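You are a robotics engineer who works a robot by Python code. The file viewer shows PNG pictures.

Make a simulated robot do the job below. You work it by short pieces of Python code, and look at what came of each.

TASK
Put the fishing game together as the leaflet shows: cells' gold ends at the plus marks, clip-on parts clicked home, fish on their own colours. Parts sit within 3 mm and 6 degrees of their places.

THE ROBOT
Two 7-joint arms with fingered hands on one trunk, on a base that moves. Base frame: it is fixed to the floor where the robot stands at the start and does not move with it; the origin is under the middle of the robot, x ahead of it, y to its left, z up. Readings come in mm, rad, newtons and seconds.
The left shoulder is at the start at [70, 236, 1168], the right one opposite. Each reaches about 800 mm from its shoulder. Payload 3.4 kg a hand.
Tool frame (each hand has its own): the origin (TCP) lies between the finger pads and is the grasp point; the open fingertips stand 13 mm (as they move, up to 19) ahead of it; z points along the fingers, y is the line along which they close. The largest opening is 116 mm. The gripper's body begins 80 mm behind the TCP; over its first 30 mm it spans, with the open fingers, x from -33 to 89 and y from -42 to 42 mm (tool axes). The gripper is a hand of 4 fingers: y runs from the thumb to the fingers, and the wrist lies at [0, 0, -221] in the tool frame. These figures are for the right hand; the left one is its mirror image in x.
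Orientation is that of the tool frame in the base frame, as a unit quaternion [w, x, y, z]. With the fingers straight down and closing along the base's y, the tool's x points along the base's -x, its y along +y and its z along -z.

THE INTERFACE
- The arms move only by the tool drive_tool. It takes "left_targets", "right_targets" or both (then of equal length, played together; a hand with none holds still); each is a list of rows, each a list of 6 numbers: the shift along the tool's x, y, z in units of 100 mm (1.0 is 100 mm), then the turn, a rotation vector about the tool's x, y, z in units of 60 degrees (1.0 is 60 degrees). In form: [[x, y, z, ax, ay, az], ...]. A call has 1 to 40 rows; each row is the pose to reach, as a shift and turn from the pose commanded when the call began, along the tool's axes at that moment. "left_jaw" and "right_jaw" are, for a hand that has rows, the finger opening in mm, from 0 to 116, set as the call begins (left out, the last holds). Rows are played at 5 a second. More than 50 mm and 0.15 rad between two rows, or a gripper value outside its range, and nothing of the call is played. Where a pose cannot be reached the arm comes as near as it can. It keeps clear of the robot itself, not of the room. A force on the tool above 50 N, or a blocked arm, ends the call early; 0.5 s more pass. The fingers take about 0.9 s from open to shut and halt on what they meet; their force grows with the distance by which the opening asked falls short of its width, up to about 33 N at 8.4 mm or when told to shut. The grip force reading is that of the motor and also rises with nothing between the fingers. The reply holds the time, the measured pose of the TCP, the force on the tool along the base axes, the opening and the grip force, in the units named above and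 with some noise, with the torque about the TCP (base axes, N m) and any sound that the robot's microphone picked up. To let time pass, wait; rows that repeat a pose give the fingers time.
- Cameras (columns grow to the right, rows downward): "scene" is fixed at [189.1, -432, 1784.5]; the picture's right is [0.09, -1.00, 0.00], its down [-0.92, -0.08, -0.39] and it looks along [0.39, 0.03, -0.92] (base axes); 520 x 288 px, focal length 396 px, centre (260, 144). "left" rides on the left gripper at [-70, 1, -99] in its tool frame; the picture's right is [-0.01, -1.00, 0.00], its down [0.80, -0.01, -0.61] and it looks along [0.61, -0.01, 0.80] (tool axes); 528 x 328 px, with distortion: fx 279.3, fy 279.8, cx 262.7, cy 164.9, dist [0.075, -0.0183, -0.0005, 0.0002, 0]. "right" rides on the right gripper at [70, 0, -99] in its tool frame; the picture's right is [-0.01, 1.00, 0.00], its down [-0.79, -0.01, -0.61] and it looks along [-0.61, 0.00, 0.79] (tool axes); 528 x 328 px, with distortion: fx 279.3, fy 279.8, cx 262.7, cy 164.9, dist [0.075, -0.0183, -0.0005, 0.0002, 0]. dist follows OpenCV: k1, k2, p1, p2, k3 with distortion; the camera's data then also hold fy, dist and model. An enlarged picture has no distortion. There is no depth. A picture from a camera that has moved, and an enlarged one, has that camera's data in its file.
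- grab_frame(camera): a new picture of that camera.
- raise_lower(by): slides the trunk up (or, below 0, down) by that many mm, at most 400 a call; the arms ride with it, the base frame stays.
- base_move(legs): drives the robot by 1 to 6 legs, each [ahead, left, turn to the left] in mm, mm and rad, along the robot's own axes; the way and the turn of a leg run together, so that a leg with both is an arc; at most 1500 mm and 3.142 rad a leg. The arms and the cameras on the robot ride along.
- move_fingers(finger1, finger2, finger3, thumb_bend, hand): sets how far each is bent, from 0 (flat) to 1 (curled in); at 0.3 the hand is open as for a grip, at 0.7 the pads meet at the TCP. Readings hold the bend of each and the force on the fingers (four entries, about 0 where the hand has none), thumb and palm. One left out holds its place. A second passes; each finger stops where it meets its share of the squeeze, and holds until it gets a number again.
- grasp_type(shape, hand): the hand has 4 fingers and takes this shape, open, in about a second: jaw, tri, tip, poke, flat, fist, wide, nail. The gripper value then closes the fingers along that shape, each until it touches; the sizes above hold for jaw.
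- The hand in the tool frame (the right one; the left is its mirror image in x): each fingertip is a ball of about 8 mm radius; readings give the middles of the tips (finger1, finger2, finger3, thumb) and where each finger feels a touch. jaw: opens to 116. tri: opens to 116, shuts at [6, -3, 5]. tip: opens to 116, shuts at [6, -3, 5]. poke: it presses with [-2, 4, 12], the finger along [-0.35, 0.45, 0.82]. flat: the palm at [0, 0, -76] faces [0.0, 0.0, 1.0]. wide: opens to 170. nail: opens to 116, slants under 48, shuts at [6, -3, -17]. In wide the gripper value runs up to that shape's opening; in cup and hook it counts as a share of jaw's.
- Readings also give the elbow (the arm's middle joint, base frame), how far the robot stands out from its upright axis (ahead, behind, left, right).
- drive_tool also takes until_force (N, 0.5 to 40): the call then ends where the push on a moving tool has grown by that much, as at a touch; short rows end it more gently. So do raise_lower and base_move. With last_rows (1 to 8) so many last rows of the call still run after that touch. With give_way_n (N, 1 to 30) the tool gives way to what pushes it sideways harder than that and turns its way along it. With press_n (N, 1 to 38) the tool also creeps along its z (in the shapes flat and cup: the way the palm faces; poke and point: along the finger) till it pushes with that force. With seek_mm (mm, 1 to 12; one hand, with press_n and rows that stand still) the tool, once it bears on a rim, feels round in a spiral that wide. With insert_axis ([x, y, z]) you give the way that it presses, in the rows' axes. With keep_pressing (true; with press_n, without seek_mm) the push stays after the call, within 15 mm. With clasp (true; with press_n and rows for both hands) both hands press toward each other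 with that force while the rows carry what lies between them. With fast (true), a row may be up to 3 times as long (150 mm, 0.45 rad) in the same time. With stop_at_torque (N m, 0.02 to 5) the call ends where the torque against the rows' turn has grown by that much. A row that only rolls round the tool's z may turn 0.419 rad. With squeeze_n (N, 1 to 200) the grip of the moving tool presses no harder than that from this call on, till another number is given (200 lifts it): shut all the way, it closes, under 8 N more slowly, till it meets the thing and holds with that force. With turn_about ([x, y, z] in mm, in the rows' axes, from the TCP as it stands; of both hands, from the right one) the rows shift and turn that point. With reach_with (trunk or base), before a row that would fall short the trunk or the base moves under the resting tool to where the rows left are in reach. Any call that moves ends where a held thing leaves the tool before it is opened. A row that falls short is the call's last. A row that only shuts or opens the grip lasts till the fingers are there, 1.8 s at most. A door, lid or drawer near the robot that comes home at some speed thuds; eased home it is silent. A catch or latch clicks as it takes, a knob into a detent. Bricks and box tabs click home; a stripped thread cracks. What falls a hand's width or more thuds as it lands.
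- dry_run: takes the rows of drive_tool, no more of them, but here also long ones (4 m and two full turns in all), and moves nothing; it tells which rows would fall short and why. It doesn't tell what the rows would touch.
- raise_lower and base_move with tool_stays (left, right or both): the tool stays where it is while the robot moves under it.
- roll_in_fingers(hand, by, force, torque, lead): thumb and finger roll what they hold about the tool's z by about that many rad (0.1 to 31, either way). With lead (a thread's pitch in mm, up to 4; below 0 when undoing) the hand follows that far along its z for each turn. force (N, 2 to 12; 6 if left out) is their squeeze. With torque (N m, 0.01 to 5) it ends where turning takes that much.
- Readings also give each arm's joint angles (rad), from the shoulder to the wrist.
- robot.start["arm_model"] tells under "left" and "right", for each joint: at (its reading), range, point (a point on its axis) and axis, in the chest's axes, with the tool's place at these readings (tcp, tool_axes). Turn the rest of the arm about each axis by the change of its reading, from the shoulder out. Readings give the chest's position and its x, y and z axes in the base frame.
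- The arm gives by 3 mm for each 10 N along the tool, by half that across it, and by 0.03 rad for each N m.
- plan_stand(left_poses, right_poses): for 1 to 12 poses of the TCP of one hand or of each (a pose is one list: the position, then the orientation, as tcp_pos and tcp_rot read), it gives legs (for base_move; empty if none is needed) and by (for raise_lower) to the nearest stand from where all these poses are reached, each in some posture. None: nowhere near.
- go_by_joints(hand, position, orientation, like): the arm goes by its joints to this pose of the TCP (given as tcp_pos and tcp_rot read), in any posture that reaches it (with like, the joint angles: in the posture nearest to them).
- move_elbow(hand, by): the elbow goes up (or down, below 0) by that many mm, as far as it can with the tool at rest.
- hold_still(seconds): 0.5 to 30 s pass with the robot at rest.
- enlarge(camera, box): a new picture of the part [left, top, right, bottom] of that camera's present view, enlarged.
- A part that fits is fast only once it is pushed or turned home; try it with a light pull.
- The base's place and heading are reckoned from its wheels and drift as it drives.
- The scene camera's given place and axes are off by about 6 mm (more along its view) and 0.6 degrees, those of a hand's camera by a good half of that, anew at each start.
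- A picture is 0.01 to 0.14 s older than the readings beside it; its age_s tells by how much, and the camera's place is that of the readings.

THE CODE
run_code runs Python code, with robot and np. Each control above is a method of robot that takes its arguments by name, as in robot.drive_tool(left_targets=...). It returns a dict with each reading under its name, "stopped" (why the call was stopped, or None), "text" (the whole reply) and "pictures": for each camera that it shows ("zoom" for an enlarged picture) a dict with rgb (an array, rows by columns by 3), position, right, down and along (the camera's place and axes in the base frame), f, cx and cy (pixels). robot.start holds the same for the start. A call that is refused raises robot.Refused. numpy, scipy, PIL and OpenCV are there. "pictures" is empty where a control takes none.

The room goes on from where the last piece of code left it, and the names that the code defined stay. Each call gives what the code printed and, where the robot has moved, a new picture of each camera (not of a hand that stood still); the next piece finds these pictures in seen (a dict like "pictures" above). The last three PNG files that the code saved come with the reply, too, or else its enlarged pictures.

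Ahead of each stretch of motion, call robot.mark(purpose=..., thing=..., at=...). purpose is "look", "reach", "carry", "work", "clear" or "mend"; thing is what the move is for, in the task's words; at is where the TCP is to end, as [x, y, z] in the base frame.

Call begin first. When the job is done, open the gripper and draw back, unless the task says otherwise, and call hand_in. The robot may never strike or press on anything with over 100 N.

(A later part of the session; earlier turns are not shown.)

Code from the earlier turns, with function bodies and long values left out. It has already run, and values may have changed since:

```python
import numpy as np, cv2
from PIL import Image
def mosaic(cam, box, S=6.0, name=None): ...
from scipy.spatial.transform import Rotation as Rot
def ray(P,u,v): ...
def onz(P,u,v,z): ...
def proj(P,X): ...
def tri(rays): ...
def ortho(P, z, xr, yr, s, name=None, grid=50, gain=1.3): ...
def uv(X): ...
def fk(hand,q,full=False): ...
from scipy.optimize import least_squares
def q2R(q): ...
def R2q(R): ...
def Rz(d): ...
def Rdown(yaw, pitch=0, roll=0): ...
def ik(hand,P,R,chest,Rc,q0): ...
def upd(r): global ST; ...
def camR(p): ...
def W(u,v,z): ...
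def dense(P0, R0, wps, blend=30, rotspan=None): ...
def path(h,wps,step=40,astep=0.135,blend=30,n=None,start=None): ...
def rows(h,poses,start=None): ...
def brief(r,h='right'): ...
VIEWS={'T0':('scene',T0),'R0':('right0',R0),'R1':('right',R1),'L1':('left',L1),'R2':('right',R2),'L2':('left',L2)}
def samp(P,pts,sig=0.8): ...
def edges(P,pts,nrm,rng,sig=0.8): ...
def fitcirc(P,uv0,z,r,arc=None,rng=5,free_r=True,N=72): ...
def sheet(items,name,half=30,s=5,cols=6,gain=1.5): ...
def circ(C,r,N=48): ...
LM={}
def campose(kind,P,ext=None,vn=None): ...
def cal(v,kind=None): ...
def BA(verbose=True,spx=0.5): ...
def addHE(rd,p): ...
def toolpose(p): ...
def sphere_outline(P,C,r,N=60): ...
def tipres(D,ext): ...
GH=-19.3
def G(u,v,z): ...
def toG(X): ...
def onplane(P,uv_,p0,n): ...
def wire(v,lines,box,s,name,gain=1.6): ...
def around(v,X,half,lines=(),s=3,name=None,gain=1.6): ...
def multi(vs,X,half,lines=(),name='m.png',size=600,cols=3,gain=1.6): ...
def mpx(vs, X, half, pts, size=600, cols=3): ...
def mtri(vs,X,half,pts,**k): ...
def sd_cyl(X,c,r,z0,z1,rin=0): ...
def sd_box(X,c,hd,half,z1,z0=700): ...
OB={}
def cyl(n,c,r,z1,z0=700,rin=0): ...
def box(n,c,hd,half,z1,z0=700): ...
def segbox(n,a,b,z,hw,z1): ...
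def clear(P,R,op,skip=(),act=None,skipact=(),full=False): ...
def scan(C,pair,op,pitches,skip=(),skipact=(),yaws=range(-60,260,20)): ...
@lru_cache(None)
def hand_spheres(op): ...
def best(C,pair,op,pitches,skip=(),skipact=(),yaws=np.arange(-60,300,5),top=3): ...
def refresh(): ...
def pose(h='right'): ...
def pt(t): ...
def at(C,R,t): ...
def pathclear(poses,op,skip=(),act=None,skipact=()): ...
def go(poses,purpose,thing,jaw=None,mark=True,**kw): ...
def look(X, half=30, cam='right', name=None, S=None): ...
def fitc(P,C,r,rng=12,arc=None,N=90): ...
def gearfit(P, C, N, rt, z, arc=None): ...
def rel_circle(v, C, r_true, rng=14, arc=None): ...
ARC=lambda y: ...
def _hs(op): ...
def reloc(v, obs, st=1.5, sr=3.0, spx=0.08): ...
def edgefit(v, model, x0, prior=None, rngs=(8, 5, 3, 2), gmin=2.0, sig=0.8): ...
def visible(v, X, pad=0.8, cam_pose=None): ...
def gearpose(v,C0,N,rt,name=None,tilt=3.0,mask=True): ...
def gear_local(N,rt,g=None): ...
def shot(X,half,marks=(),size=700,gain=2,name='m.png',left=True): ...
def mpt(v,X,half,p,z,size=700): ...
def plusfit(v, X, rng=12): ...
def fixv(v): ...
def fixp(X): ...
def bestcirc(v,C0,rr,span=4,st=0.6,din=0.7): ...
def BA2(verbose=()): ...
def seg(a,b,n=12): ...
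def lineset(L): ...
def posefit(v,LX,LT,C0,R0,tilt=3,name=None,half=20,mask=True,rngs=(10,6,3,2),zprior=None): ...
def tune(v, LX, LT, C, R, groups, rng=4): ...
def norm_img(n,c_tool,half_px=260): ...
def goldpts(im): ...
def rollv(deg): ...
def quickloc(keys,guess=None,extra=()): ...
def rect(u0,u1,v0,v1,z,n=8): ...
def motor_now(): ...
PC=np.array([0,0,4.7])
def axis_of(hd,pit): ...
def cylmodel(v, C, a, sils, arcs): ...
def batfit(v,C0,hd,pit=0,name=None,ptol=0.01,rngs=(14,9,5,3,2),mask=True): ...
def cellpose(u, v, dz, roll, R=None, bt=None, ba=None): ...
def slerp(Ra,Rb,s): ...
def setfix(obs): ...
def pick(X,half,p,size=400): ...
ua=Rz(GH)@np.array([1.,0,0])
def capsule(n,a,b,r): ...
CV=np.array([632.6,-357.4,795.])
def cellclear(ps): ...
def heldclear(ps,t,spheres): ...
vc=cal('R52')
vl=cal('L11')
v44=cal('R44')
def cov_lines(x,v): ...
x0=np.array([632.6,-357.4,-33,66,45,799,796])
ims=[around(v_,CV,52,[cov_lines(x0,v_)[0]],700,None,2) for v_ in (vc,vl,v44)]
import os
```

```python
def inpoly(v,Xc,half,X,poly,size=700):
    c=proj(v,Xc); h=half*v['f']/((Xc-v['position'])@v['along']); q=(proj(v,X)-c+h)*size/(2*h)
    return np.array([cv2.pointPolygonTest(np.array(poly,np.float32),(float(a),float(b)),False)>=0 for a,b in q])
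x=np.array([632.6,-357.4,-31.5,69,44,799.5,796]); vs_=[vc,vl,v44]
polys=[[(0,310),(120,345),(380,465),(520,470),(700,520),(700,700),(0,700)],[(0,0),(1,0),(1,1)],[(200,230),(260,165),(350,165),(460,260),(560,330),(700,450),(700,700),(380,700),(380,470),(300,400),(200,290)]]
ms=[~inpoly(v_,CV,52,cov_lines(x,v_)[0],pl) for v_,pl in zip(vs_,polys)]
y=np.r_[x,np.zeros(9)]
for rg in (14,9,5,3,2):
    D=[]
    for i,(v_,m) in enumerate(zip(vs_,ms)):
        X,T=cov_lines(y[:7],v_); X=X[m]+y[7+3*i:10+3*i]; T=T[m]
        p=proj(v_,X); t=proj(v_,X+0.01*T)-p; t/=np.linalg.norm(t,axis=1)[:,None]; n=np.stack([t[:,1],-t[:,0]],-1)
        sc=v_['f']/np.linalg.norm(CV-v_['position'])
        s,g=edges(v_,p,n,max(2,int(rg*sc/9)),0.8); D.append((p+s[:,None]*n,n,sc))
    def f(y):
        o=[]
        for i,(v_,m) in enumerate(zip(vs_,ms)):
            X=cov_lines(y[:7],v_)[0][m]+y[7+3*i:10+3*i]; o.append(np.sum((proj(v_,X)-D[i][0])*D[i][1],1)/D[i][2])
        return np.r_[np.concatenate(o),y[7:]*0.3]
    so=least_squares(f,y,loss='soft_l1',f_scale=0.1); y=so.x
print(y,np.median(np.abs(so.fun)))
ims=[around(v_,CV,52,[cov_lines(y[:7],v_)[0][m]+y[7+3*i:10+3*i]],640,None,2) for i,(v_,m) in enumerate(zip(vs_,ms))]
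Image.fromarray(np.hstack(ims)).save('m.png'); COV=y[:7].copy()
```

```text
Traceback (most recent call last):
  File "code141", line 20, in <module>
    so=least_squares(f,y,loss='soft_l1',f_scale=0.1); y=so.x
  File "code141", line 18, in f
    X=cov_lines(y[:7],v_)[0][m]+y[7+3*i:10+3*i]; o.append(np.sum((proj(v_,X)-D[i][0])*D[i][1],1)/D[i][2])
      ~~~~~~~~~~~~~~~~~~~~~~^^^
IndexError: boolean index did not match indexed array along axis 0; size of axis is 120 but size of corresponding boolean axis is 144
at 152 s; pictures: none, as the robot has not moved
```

```python
def cov_lines(x,v,x0=None,zb=786.2):
    cx,cy,h,Lc,Wc,Hc,zs=x; Q=Rz(h); c=np.array([cx,cy,0]); X=[];T=[]
    x0=x if x0 is None else x0; Q0=Rz(x0[2]); c0=np.array([x0[0],x0[1],0])
    for ax,sg in ((0,1),(0,-1),(1,1),(1,-1)):
        n=Q[:,ax]*sg; t=Q[:,1-ax]; hn=(Lc,Wc)[ax]/2; ht=(Wc,Lc)[ax]/2-6
        m=c+n*hn; facing=(v['position']-c0-Q0[:,ax]*sg*x0[3+ax]/2)@(Q0[:,ax]*sg)>0
        s=np.linspace(-ht,ht,24)[:,None]
        if facing:
            X.append(m+s*t+[0,0,zb]); T.append(np.tile(t,(24,1)))
            X.append(m+s*t+[0,0,zs]); T.append(np.tile(t,(24,1)))
        else:
            w=v['position']-m-[0,0,Hc]; w=w-t*(w@t); w/=np.linalg.norm(w); nn=np.cross(t,w); nn*=np.sign(nn@(n+[0,0,1]))
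            X.append(m+s*t+[0,0,Hc]-1.2*(n+[0,0,1])+1.2*nn); T.append(np.tile(t,(24,1)))
    return np.vstack(X),np.vstack(T)
ms=[~inpoly(v_,CV,52,cov_lines(x,v_,x)[0],pl) for v_,pl in zip(vs_,polys)]
y=np.r_[x,np.zeros(9)]
for rg in (14,9,5,3,2):
    D=[]
    for i,(v_,m) in enumerate(zip(vs_,ms)):
        X,T=cov_lines(y[:7],v_,x); X=X[m]+y[7+3*i:10+3*i]; T=T[m]
        p=proj(v_,X); t=proj(v_,X+0.01*T)-p; t/=np.linalg.norm(t,axis=1)[:,None]; n=np.stack([t[:,1],-t[:,0]],-1)
        sc=v_['f']/np.linalg.norm(CV-v_['position'])
        s,g=edges(v_,p,n,max(2,int(rg*sc/9)),0.8); D.append((p+s[:,None]*n,n,sc))
    def f(y):
        o=[]
        for i,(v_,m) in enumerate(zip(vs_,ms)):
            X=cov_lines(y[:7],v_,x)[0][m]+y[7+3*i:10+3*i]; o.append(np.sum((proj(v_,X)-D[i][0])*D[i][1],1)/D[i][2])
        return np.r_[np.concatenate(o),y[7:]*0.3]
    so=least_squares(f,y,loss='soft_l1',f_scale=0.1); y=so.x
print(y,np.median(np.abs(so.fun)))
ims=[around(v_,CV,52,[cov_lines(y[:7],v_,x)[0][m]+y[7+3*i:10+3*i]],640,None,2) for i,(v_,m) in enumerate(zip(vs_,ms))]
Image.fromarray(np.hstack(ims)).save('m.png'); COV=y[:7].copy()
```

```text
[ 632.89 -357.16  -31.14   69.29   42.95  800.19  796.63    0.06    1.27   -0.01    0.27   -0.18    0.84   -0.45   -0.19   -0.01] 0.07572280278767733
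at 152 s; pictures: m.png
```

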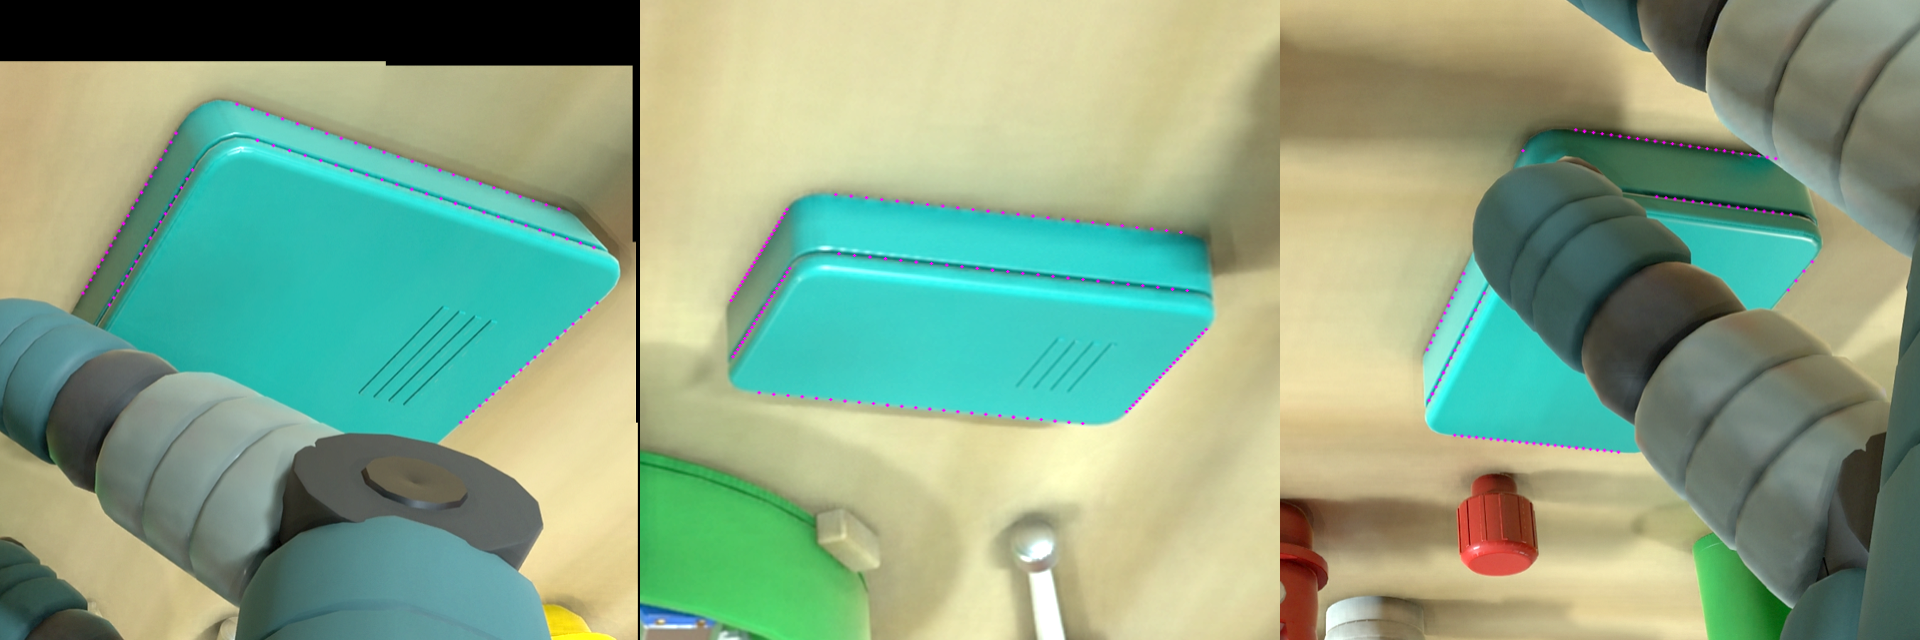

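```python
p=mosaic('scene',[262,0,460,140],6); VIEWS['T3']=('scene',p)
im=p['rgb']; print(im.shape)
Image.fromarray(np.clip(im.astype(float)*1.35,0,255).astype(np.uint8)).save('m.png')
```

```text
(840, 1188, 3)
at 152 s; pictures: m.png
```

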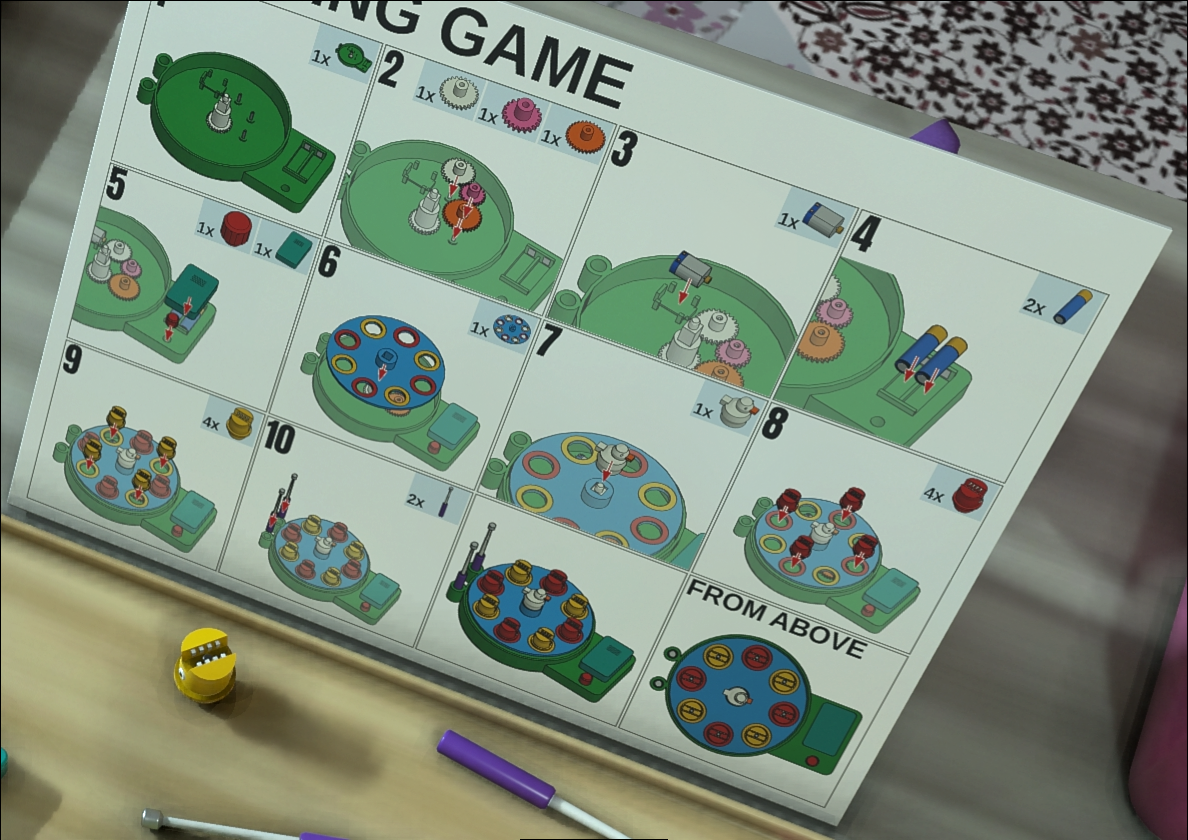

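```python
rr=61.7
def rg(a): return [rr*np.cos(np.radians(a)),rr*np.sin(np.radians(a))]
src=np.array([[672.5,653.5],[657.5,683.5],[812.5,761],[717.5,657.5],[757.5,657.5],[785.5,681],[785,714],[757,735.5],[718,734.5],[691.5,710.5],[691.5,679]],np.float32)
dst=np.array([[23.7,96.4],[-24.15,96.3],[-48.45,-120.9],rg(22.5),rg(-22.5),rg(-67.5),rg(-112.5),rg(-157.5),rg(157.5),rg(112.5),rg(67.5)],np.float32)
S_=4.5
toimg=lambda g:np.c_[(115-g[:,1])*S_,(100-g[:,0])*S_].astype(np.float32)
Hm,_=cv2.findHomography(src,toimg(dst))
print(np.abs(cv2.perspectiveTransform(src[None],Hm)[0]-toimg(dst)).max(0)/S_)
w=cv2.warpPerspective(np.clip(im.astype(float)*1.8,0,255).astype(np.uint8),Hm,(int(280*S_),int(200*S_)),flags=cv2.INTER_CUBIC)
g=np.array([[3.6+a*34.65,-121+b*21.5] for a in (1,-1) for b in np.linspace(-1,1,10)]+[[3.6+b*34.65,-121+a*21.5] for a in (1,-1) for b in np.linspace(-1,1,14)]+list(dst))
for q in toimg(g): cv2.circle(w,(int(q[0]),int(q[1])),2,(255,0,255),-1)
Image.fromarray(w).save('m.png')
```

```text
[11.   17.33]
at 152 s; pictures: m.png
```

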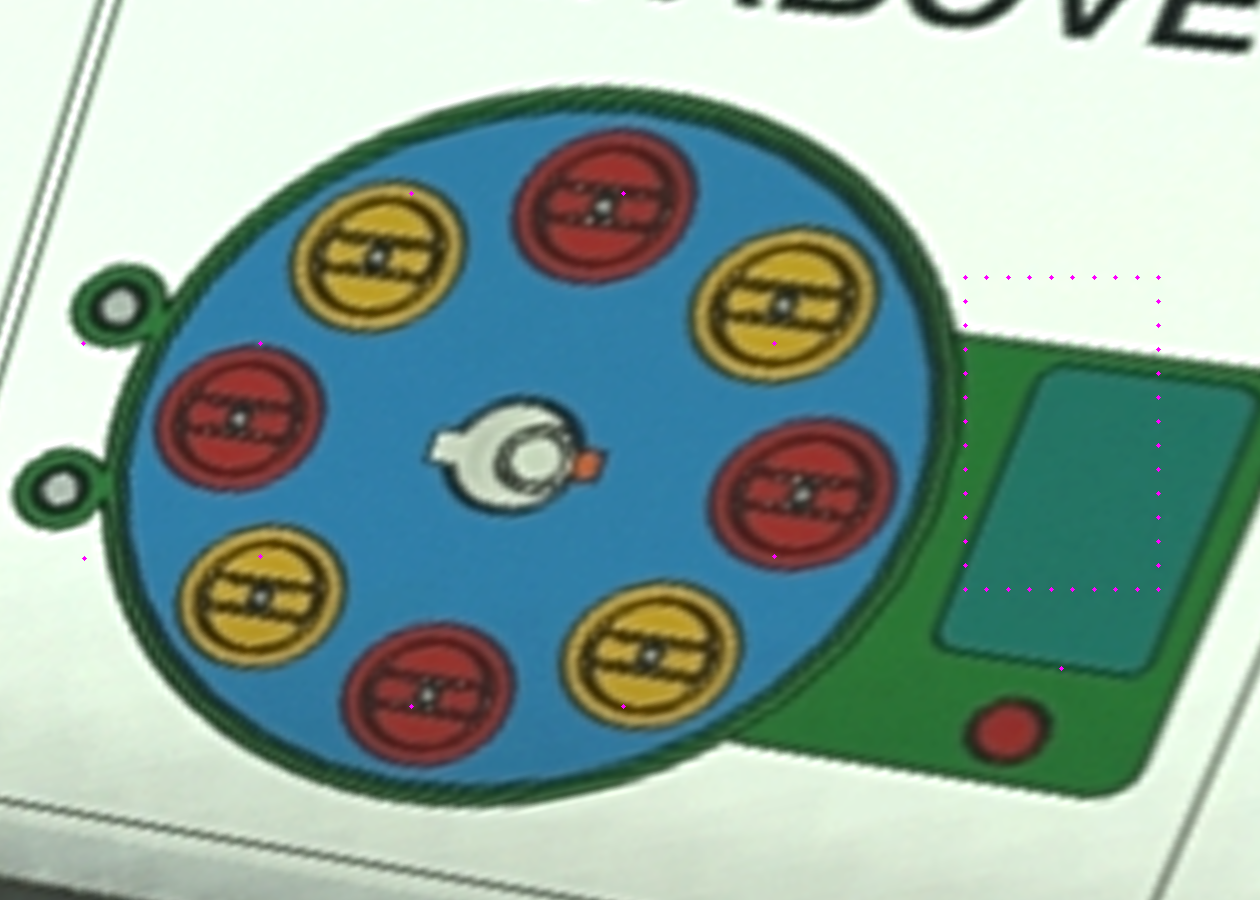

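```python
dst=np.array([[23.7,96.4],[-24.15,96.3],[-48.45,-120.9],rg(45),rg(0),rg(-45),rg(-90),rg(-135),rg(180),rg(135),rg(90)],np.float32)
Hm,_=cv2.findHomography(src,toimg(dst))
print(np.abs(cv2.perspectiveTransform(src[None],Hm)[0]-toimg(dst)).max(0)/S_)
w=cv2.warpPerspective(np.clip(im.astype(float)*1.8,0,255).astype(np.uint8),Hm,(int(280*S_),int(200*S_)),flags=cv2.INTER_CUBIC)
g=np.array([[3.6+a*34.65,-121+b*21.5] for a in (1,-1) for b in np.linspace(-1,1,10)]+[[3.6+b*34.65,-121+a*21.5] for a in (1,-1) for b in np.linspace(-1,1,14)]+list(dst))
for q in toimg(g): cv2.circle(w,(int(q[0]),int(q[1])),2,(255,0,255),-1)
Image.fromarray(w).save('m.png')
z=np.clip(im.astype(float)*1.6,0,255).astype(np.uint8)
a=cv2.resize(z[230:380,140:290],None,fx=5,fy=5,interpolation=cv2.INTER_CUBIC); b=cv2.resize(z[420:570,520:670],None,fx=5,fy=5,interpolation=cv2.INTER_CUBIC)
Image.fromarray(np.hstack([a,b])).save('m2.png')
```

```text
[0.61 1.9 ]
at 152 s; pictures: m.png, m2.png
```

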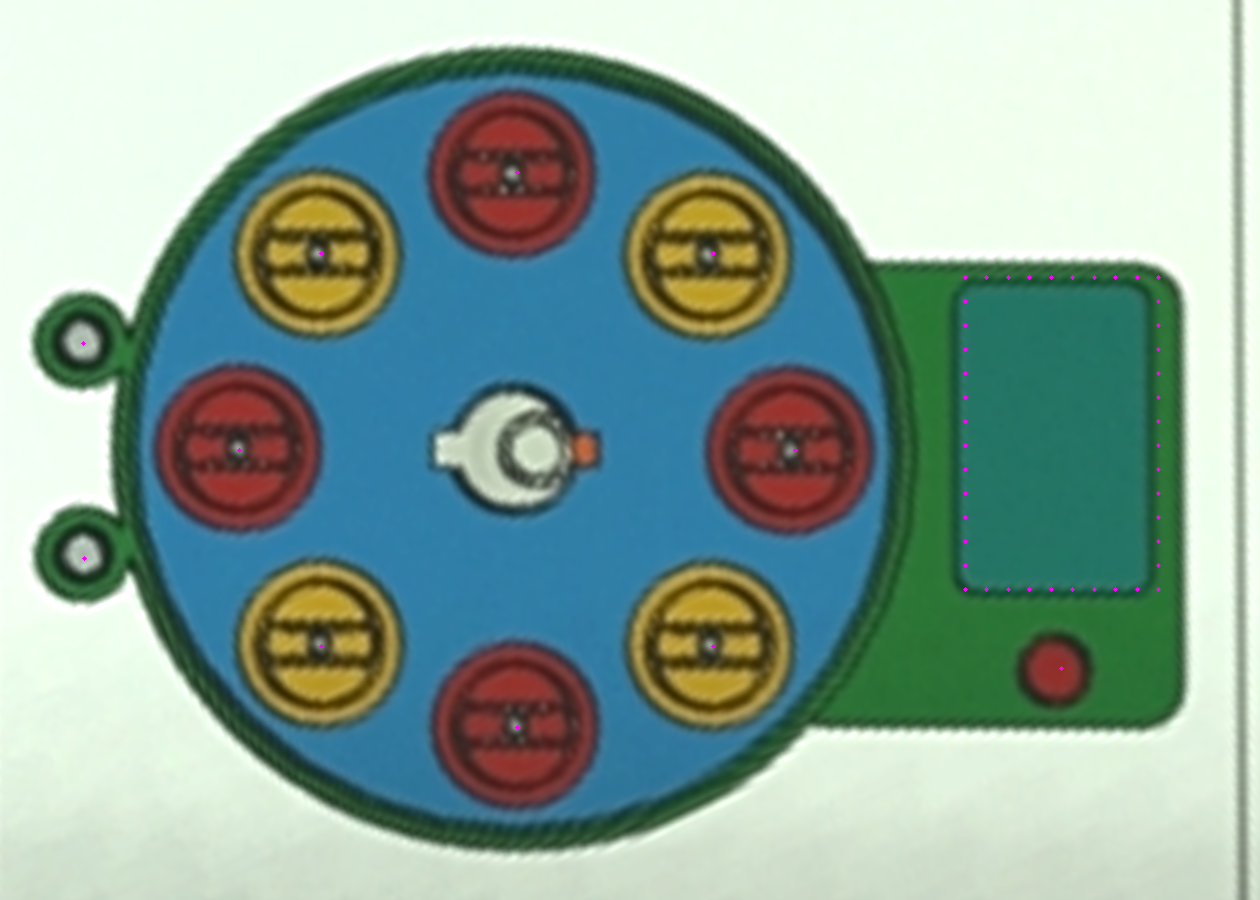

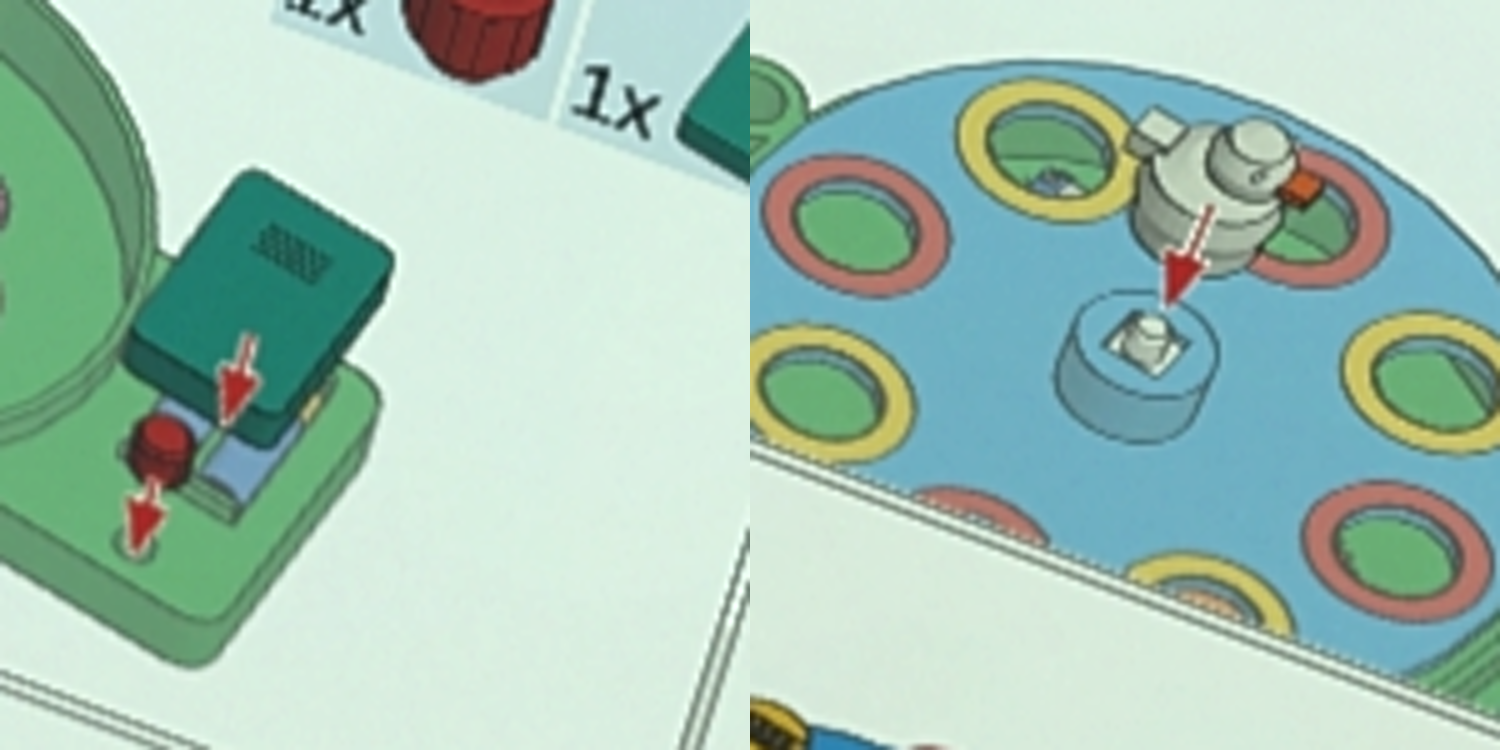

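```python
CVc=np.array([COV[0],COV[1],796.6]); CVp=G(3.4,-121,816.3)
for nm,dy,w in (('width',180,43),('width',0,43),('len',90,69.3),('len',270,69.3)):
    Rg=Rdown(COV[2]+dy,0); Rq=Rdown(GH+dy,0)
    print(nm,dy,'pick',clear(*at(CVc,Rg,PC),int(w+12),skip=('cover',),full=True)[:3])
    for dz in (0,3,6):
        print('    place',dz,clear(*at(CVp+[0,0,dz],Rq,PC),int(w-4),full=True)[:2],clear(*at(CVp+[0,0,dz],Rq,PC),int(w+3),full=True)[:3])
```

```text
width 180 pick [(1.8, 'floor', 'At'), (20.6, 'hold1', 'Bf'), (22.8, 'yf1', 'Af')]
    place 0 [(-3.0, 'wall', 'Bt'), (1.8, 'deck', 'At')] [(-6.1, 'wall', 'Bt'), (1.8, 'deck', 'At'), (7.9, 'ew2', 'Bt')]
    place 3 [(-1.6, 'wall', 'Bt'), (4.8, 'deck', 'At')] [(-3.6, 'wall', 'Bt'), (4.8, 'deck', 'At'), (9.0, 'ew2', 'Bt')]
    place 6 [(0.7, 'wall', 'Bt'), (7.8, 'deck', 'At')] [(-1.5, 'wall', 'Bt'), (7.8, 'deck', 'At'), (10.5, 'ew2', 'Bt')]
width 0 pick [(1.8, 'floor', 'At'), (20.6, 'hold1', 'Af'), (22.8, 'yf1', 'Bf')]
    place 0 [(-3.0, 'wall', 'At'), (1.8, 'deck', 'At')] [(-6.1, 'wall', 'At'), (1.8, 'deck', 'At'), (7.9, 'ew2', 'At')]
    place 3 [(-1.6, 'wall', 'At'), (4.8, 'deck', 'At')] [(-3.6, 'wall', 'At'), (4.8, 'deck', 'At'), (9.0, 'ew2', 'At')]
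    place 6 [(0.7, 'wall', 'At'), (7.8, 'deck', 'At')] [(-1.5, 'wall', 'At'), (7.8, 'deck', 'At'), (10.5, 'ew2', 'At')]
len 90 pick [(1.8, 'floor', 'At'), (25.8, 'hold1', 'Af'), (30.0, 'rf2', 'Bf')]
    place 0 [(1.8, 'deck', 'At'), (4.5, 'ew1', 'Bt')] [(1.8, 'deck', 'At'), (3.7, 'knob', 'Bt'), (7.8, 'ew1', 'Bt')]
    place 3 [(4.8, 'deck', 'At'), (5.6, 'knob', 'Bt')] [(4.1, 'knob', 'Bt'), (4.8, 'deck', 'At'), (8.9, 'ew1', 'Bt')]
    place 6 [(6.3, 'knob', 'Bt'), (7.6, 'ew1', 'Bt')] [(4.8, 'knob', 'Bt'), (7.8, 'deck', 'At'), (10.4, 'ew1', 'Bt')]
len 270 pick [(1.8, 'floor', 'At'), (25.8, 'hold1', 'Bf'), (30.0, 'rf2', 'Af')]
    place 0 [(1.8, 'deck', 'At'), (4.5, 'ew1', 'At')] [(1.8, 'deck', 'At'), (3.7, 'knob', 'At'), (7.8, 'ew1', 'At')]
    place 3 [(4.8, 'deck', 'At'), (5.6, 'knob', 'At')] [(4.1, 'knob', 'At'), (4.8, 'deck', 'At'), (8.9, 'ew1', 'At')]
    place 6 [(6.3, 'knob', 'At'), (7.6, 'ew1', 'At')] [(4.8, 'knob', 'At'), (7.8, 'deck', 'At'), (10.4, 'ew1', 'At')]
at 152 s; pictures: none, as the robot has not moved
```

```python
Rg=Rdown(COV[2]+90,0)
P,R=pose(); A0=pt(PC)
w1=at(A0+[3,6,45],slerp(R,Rg,0.06),PC); w2=at(G(30,10,890),slerp(R,Rg,0.6),PC); w3=at(CVc+[-3,-6,60],Rg,PC); w4=at(CVc+[0,0,26],Rg,PC)
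ps=path('right',[w1,w2,w3,w4],step=40)
print(len(ps),pathclear(ps[1:],84),clear(*ps[0],30))
t=robot.dry_run(right_targets=rows('right',ps+[at(CVc,Rg,PC)]))['text']; print(t)
if 'every row' in t:
    r=go(ps,'reach','cover',jaw=84)
    v=look(CV,55,name='R60'); around(v,CV,52,[cov_lines(COV,v)[0]],900,'m.png',1.8)
```

```text
17 (19.1, 'cover', 'At') (23.7, 'knob', 'At')
every row is in reach
right fingertips at the last pose, as now bent (base frame): [[616.0, -369.0, 794.0], [637.0, -337.0, 795.0], [648.0, -343.0, 795.0], [626.0, -373.0, 795.0]]
t 156.4 stop None P [ 632.49 -355.05  824.25] yaw/pitch/roll [58.48  0.11  0.94] F [0.5, 0.2, 0.2] w 84.3 gf 0.1
  q [1.216, 0.522, -1.55, 1.808, -1.892, 1.491, 1.497] el [439.2, -583.6, 1082.9] tips [[19.4, 49.8, 4.9], [-19.4, 50.0, 4.7], [-19.3, -48.5, 5.0], [17.9, -49.8, 4.8]] ff [0.0, 0.1, 0.1, 0.0, 0.0, 0.1]
  >> right joints allow a turn about the tool's z of: [1.571, -4.538]
  err [-0.4   2.11 -3.05] [ 0.59  0.74 -0.38]
at 156 s; pictures: scene, right, m.png
```

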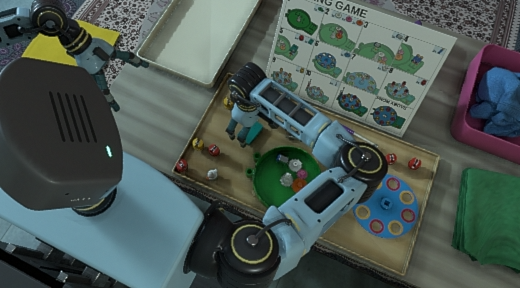

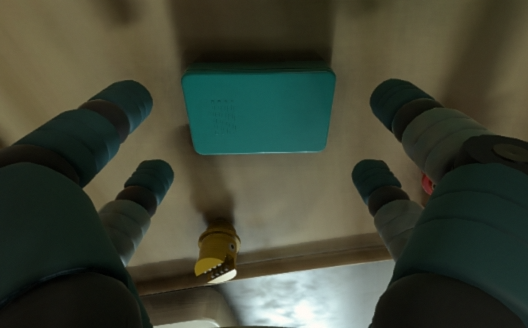

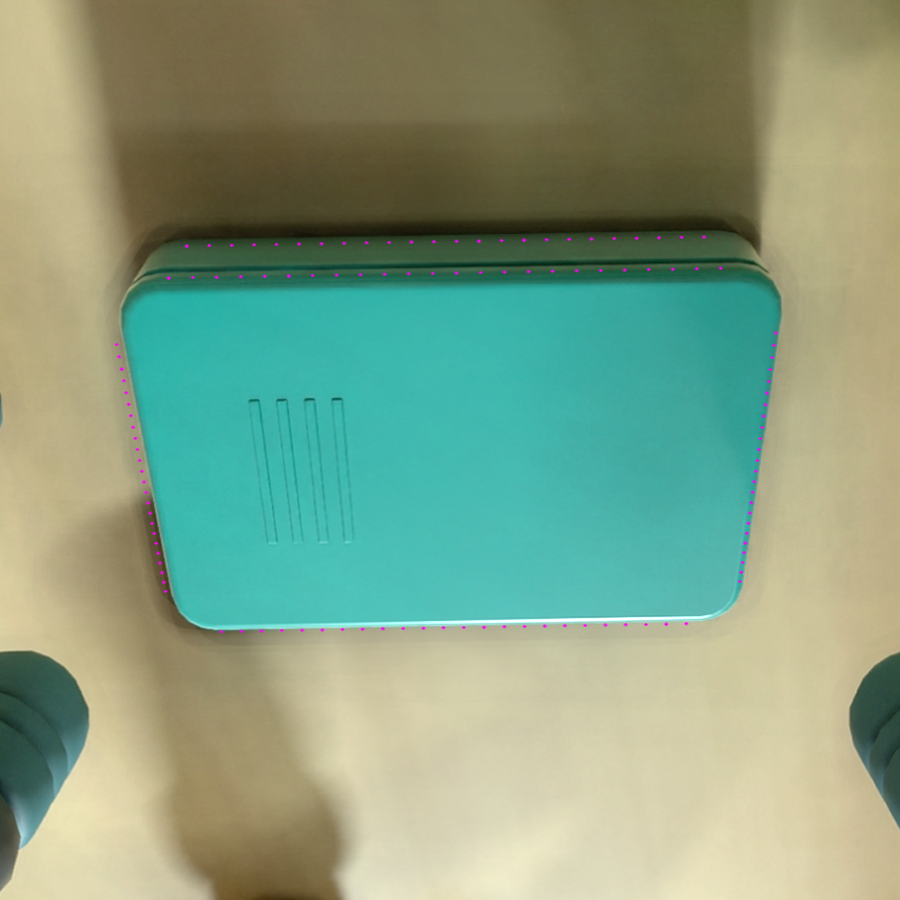

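```python
X,T=cov_lines(COV,v); Cc0=np.array([COV[0],COV[1],800.2]); Q0=Rz(COV[2])
cLX=(X-Cc0)@Q0; cLT=T@Q0
Cc,Qc,xx,e=posefit(v,cLX,cLT,Cc0,Q0,tilt=0.01,name='m.png',half=50,mask=False,rngs=(16,9,5,3,2),zprior=0.3); print(Cc,xx[3:],e)
hc=COV[2]+xx[5]
P,R=pose(); print(Rz(hc).T@(pt(PC)-Cc))
Rg=Rdown(hc+90,0); tg=Cc+[0,0,-3.6]
ps=path('right',[at(tg+[0,0,10],Rg,PC),at(tg,Rg,PC)],step=9,blend=5)
r=go(ps,'reach','cover',until_force=5)
v=look(Cc,55,name='R61')
C2,Q2,xx,e=posefit(v,cLX,cLT,Cc,Qc,tilt=0.01,name='m.png',half=52,mask=False,rngs=(16,9,5,3,2),zprior=1.5); print(C2,xx[3:],e)
print(Rz(hc).T@(pt(PC)-C2))
```

```text
[ 632.24 -357.15  799.27] [-0.1   0.   -0.01] 0.27868015077455544
[-0.95  1.94 20.28]
t 158.1 stop None P [ 631.36 -358.64  799.93] yaw/pitch/roll [58.97 -0.47  0.12] F [-0.2, 0.3, -0.7] w 84.3 gf 0.0
  q [1.182, 0.515, -1.585, 1.778, -1.946, 1.449, 1.484] el [434.8, -586.8, 1072.2] tips [[19.4, 49.8, 4.9], [-19.4, 50.0, 4.7], [-19.3, -48.5, 5.0], [17.9, -49.8, 4.8]] ff [0.1, 0.1, 0.1, 0.0, 0.0, 0.0]
  >> right joints allow a turn about the tool's z of: [1.571, -4.538]
  err [-0.88 -1.49 -0.44] [-0.34  0.34  0.12]
[ 631.16 -357.05  799.95] [-0.03  0.    0.13] 0.26659571922260544
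[ 0.98 -1.28 -4.72]
at 158 s; pictures: scene, right, m.png
```

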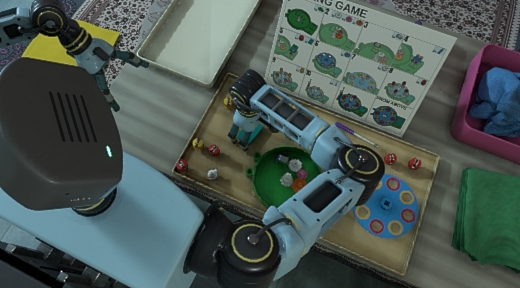

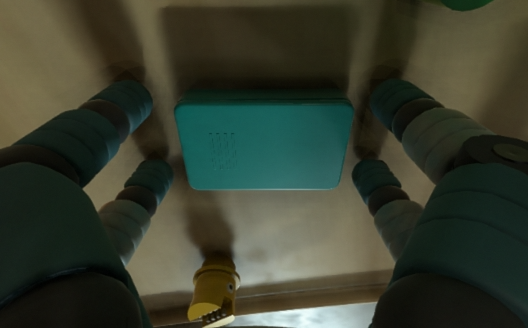

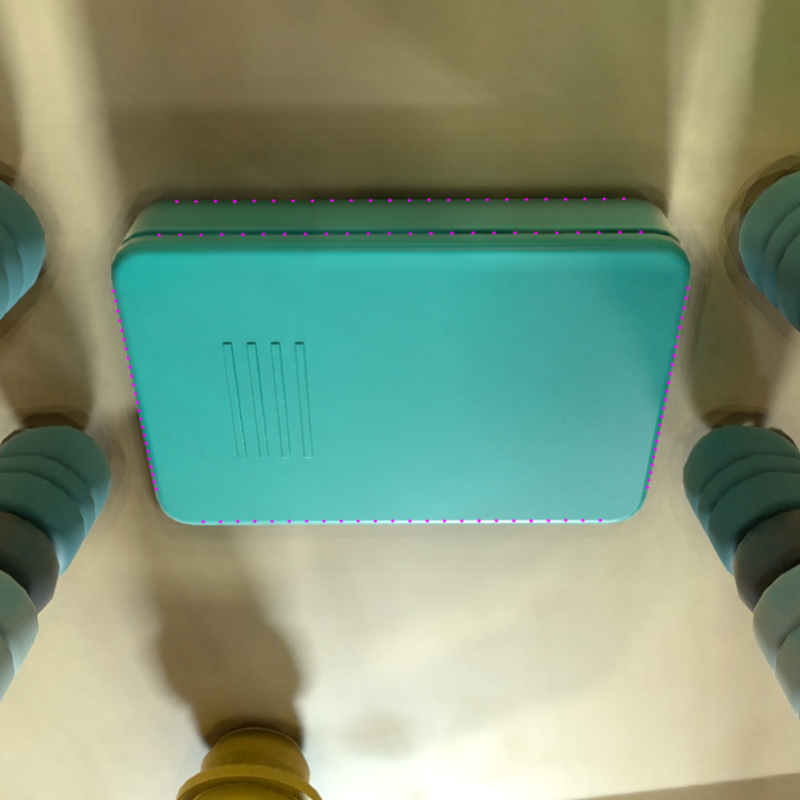

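```python
P,R=pose()
d=Rz(hc)@np.array([-0.5,1.1,0.6])
r=go([(P+d,R)]*6,'reach','cover',jaw=55,squeeze_n=9)
v=look(Cc,55); C2,Q2,xx,e=posefit(v,cLX,cLT,C2,Q2,tilt=2,mask=True,rngs=(16,9,5,3,2),zprior=1.5); print(C2,xx[3:],e); print(Rz(hc).T@(pt(PC)-C2))
P,R=pose(); cv_t=R.T@(C2-P); cv_R=R.T@Q2
ff=r['right_finger forces']
if min(ff[0],ff[4],ff[1],ff[2])>1.2:
    r=go([(P+[0,0,3],R),(P+[0,0,8],R),(P+[0,0,13],R)],'carry','cover')
    P,R=pose(); v=look(P+R@cv_t,55,name='R62')
    C2,Q2,xx,e=posefit(v,cLX,cLT,P+R@cv_t,R@cv_R,tilt=3,name='m.png',half=52,mask=True,rngs=(16,9,5,3,2)); print(C2,xx[3:],e); print(Rz(hc).T@(pt(PC)-C2))
```

```text
t 159.4 stop None P [ 632.95 -357.64  799.5 ] yaw/pitch/roll [59.06 -0.33  0.15] F [0.0, -0.1, -0.5] w 64.1 gf 9.0
  q [1.183, 0.513, -1.585, 1.777, -1.946, 1.449, 1.484] el [434.8, -586.8, 1072.2] tips [[18.9, 40.2, 5.6], [-18.3, 41.5, 4.3], [-19.0, -39.6, 4.8], [17.2, -40.2, 3.9]] ff [6.5, 7.2, 7.2, 0.0, 6.6, 0.0]
  >> right_touch: [[16.8, 35.2, 5.3], [-19.8, 35.3, 6.1], [-18.4, -35.0, 5.4], [16.6, -33.9, 4.1]]
  >> right joints allow a turn about the tool's z of: [1.571, -4.538]
  err [ 1.44 -0.21 -1.03] [ 0.14 -0.04  0.09]
[ 633.04 -356.49  800.46] [-0.94  0.08 -0.52] 0.1810115469576835
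[ 0.5  -1.06 -5.66]
t 160.5 stop None P [ 632.08 -357.91  812.54] yaw/pitch/roll [59.01 -0.37  0.08] F [0.4, -0.5, -0.8] w 64.1 gf 9.0
  q [1.201, 0.52, -1.569, 1.798, -1.927, 1.473, 1.489] el [436.6, -585.9, 1074.7] tips [[18.9, 40.2, 5.6], [-18.3, 41.5, 4.3], [-19.0, -39.6, 4.8], [17.2, -40.2, 3.9]] ff [6.5, 7.2, 7.1, 0.1, 6.6, 0.1]
  >> right_touch: [[17.8, 34.5, 5.0], [-19.1, 35.1, 4.8], [-19.4, -34.2, 4.8], [16.8, -34.3, 3.8]]
  >> right joints allow a turn about the tool's z of: [1.571, -4.538]
  err [-0.87 -0.27  0.05] [-0.08 -0.04 -0.05]
[ 632.25 -356.65  813.23] [ 0.21 -0.16 -0.03] 0.26783686296920584
[ 0.5  -1.2  -5.39]
at 160 s; pictures: scene, right, m.png
```

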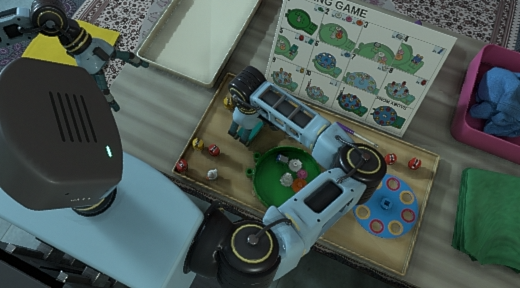

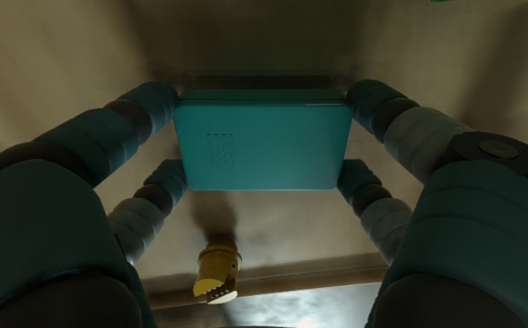

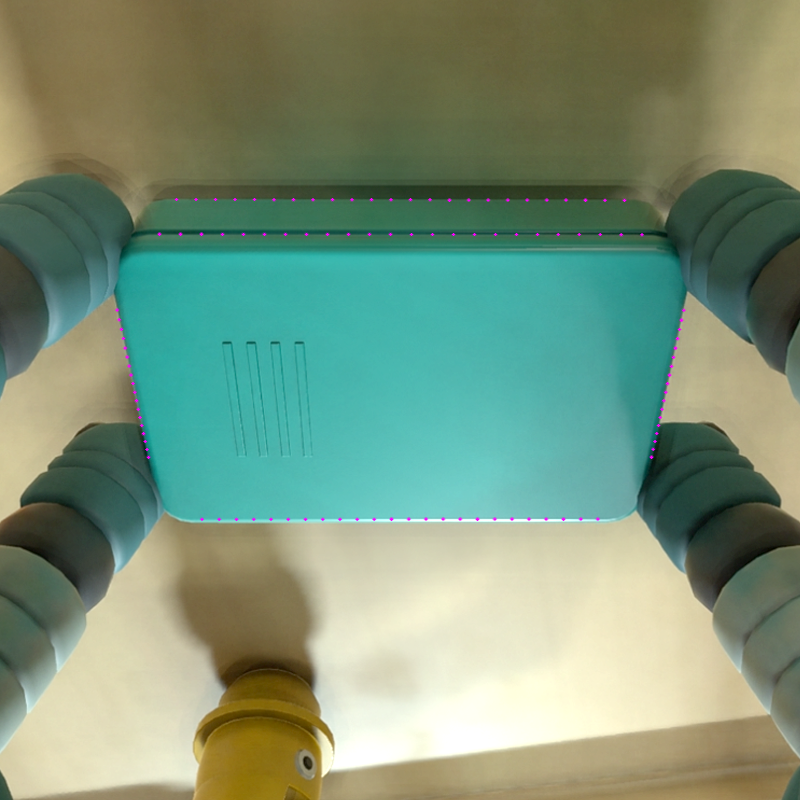

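```python
OB.pop('cover',None)
P,R=pose(); cv_t=R.T@(C2-P); cv_R=R.T@Q2
Rh=Rz(GH)@cv_R.T
tg=G(3.3,-121,819.9+24)+1.5*ua
w1=at(C2+[0,-4,42],slerp(R,Rh,0.1),cv_t); w2=at(G(72,0,872),slerp(R,Rh,0.6),cv_t); w3=at(tg+[8,10,22],Rh,cv_t)
ps=path('right',[w1,w2,w3,at(tg,Rh,cv_t)],step=36)
sp=[list(Rz(-25)@np.array([a,b,-7]))+[8] for a in (-29,-15,0,15,29) for b in (-16,0,16)]
print(len(ps),pathclear(ps,64),heldclear(ps,cv_t,sp))
r=go(ps,'carry','cover')
P,R=pose(); v=look(G(0,-125,822),62,name='R63')
C2,Q2,xx,e=posefit(v,cLX,cLT,P+R@cv_t,R@cv_R,tilt=3,mask=True,rngs=(9,5,3,2)); print(toG(C2),xx[3:],e,Rot.from_matrix(Q2).as_euler('ZYX',degrees=True),R.T@(C2-P)-cv_t)
L=[seg(G(uu,-104.25,812.2),G(uu,-137.8,812.2),20) for uu in (-24.9,-22.4,29.6,32.2)]+[seg(G(-22,-137.8,806.5),G(29,-137.8,806.5),30),circ(LM['khole']+[0,0,12],6.5)]
around(v,G(0,-125,822),60,L,1000,'m.png',1.8);
```

```text
11 (15.7, 'knob', 'Bt') [(29.3, 'floor'), (36.5, 'hold1'), (31.2, 'wall'), (34.7, 'wall'), (35.9, 'spin2'), (29.4, 'spin3'), (22.5, 'spin3'), (37.7, 'wall'), (34.2, 'wall'), (23.3, 'wall'), (16.0, 'cellA')]
t 164.1 stop None P [ 464.72 -585.36  843.29] yaw/pitch/roll [71.28  0.63  0.71] F [0.0, -0.1, -0.2] w 64.0 gf 8.8
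  q [1.148, 1.562, -1.518, 2.255, -1.801, 1.29, 0.703] el [184.4, -667.6, 1158.8] tips [[18.9, 40.2, 5.6], [-18.3, 41.5, 4.3], [-19.0, -39.6, 4.8], [18.0, -39.0, 3.3]] ff [6.4, 7.0, 7.2, 0.1, 6.4, 0.1]
  >> right_touch: [[16.1, 34.5, 5.4], [-18.6, 35.7, 5.7], [-18.9, -35.1, 5.3], [16.6, -34.1, 4.4]]
  >> right joints allow a turn about the tool's z of: [2.269, -3.665]
  err [-0.27 -0.47  0.09] [ 0.27 -0.04 -0.05]
[   4.83 -121.48  844.44] [ 0.87 -0.18 -0.06] 0.3479186079100173 [-19.41   0.17   1.15] [-0.06 -0.13 -0.44]
at 164 s; pictures: scene, right, m.png
```

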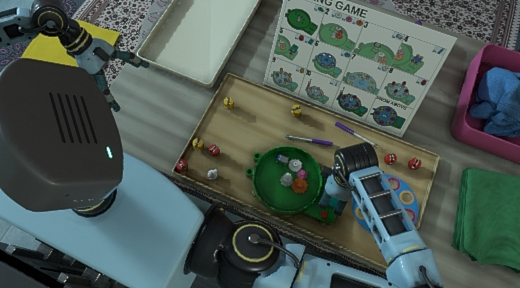

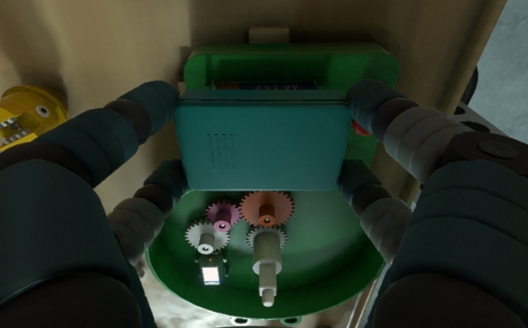

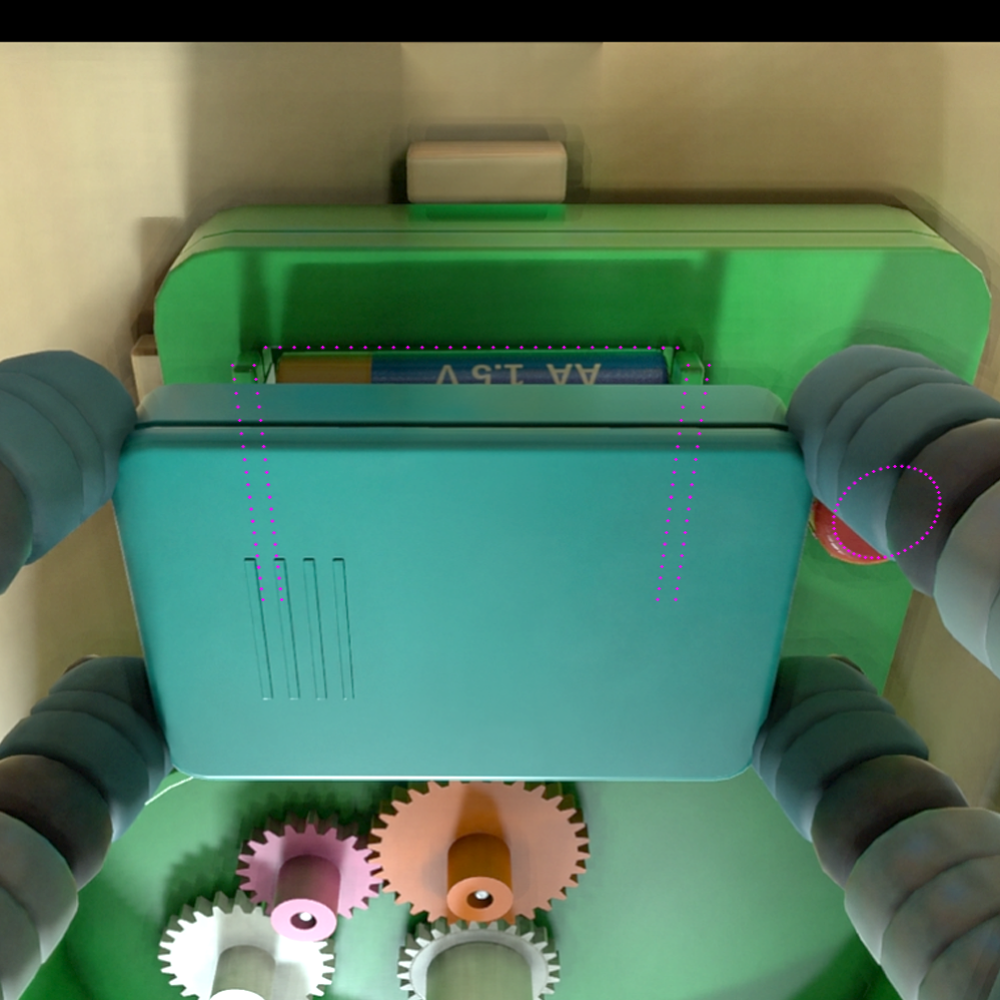

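```python
P,R=pose()
t_=R.T@(C2-P); R2=Rot.from_rotvec(np.radians(-0.8)*ua).as_matrix()@R
tg=G(3.4+0.4,-121+0.3,0)
ps=[at(tg+[0,0,z],R2,t_) for z in (841,836.5,832,828.5,826,824,822.2,820.5)]
r=go(ps,'carry','cover',until_force=4)
P,R=pose(); v=look(G(0,-125,815),62,name='R64')
C2,Q2,xx,e=posefit(v,cLX,cLT,P+R@cv_t,R@cv_R,tilt=3,mask=True,rngs=(9,5,3,2)); print(toG(C2),xx[3:],e,Rot.from_matrix(Q2).as_euler('ZYX',degrees=True),R.T@(C2-P)-cv_t)
vl=look(G(0,-121,815),62,'left')
multi([v,vl],G(-3,-125,812),60,[circ(LM['khole']+[0,0,12],6.5),seg(G(-55,-148.5,805.9),G(35,-148.5,805.9),40)],size=900)
```

```text
t 166.3 stop stopped in row 8 (right hand): the force on the tool changed by as much as was asked; the commanded pose now lies on the row's line, as far along as the tool got P [ 463.65 -583.68  823.88] yaw/pitch/roll [71.25 -0.18  0.37] F [-0.2, 0.6, 1.8] w 63.8 gf 8.7
  q [1.11, 1.529, -1.541, 2.236, -1.862, 1.255, 0.733] el [193.2, -667.3, 1154.1] tips [[18.9, 40.2, 5.6], [-18.3, 41.5, 4.3], [-19.0, -39.6, 4.8], [18.0, -39.0, 3.3]] ff [6.7, 7.2, 7.1, 0.0, 6.4, 0.1]
  >> right_touch: [[16.3, 34.8, 4.8], [-19.3, 35.1, 4.9], [-18.9, -34.8, 4.4], [16.8, -34.0, 4.0]]
  >> right joints allow a turn about the tool's z of: [2.269, -3.665]
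  >> stopped in row 8 (right hand): the force on the tool changed by as much as was asked; the commanded pose now lies on the row's line, as far along as the tool got
  err [-0.34  0.62  4.51] [-0.13 -0.32 -0.02]
[   3.22 -120.14  825.28] [ 0.82 -0.2  -0.08] 0.3367348901214342 [-19.46  -0.21   0.29] [-0.16 -0.08 -0.71]
at 166 s; pictures: scene, right, m.png
```

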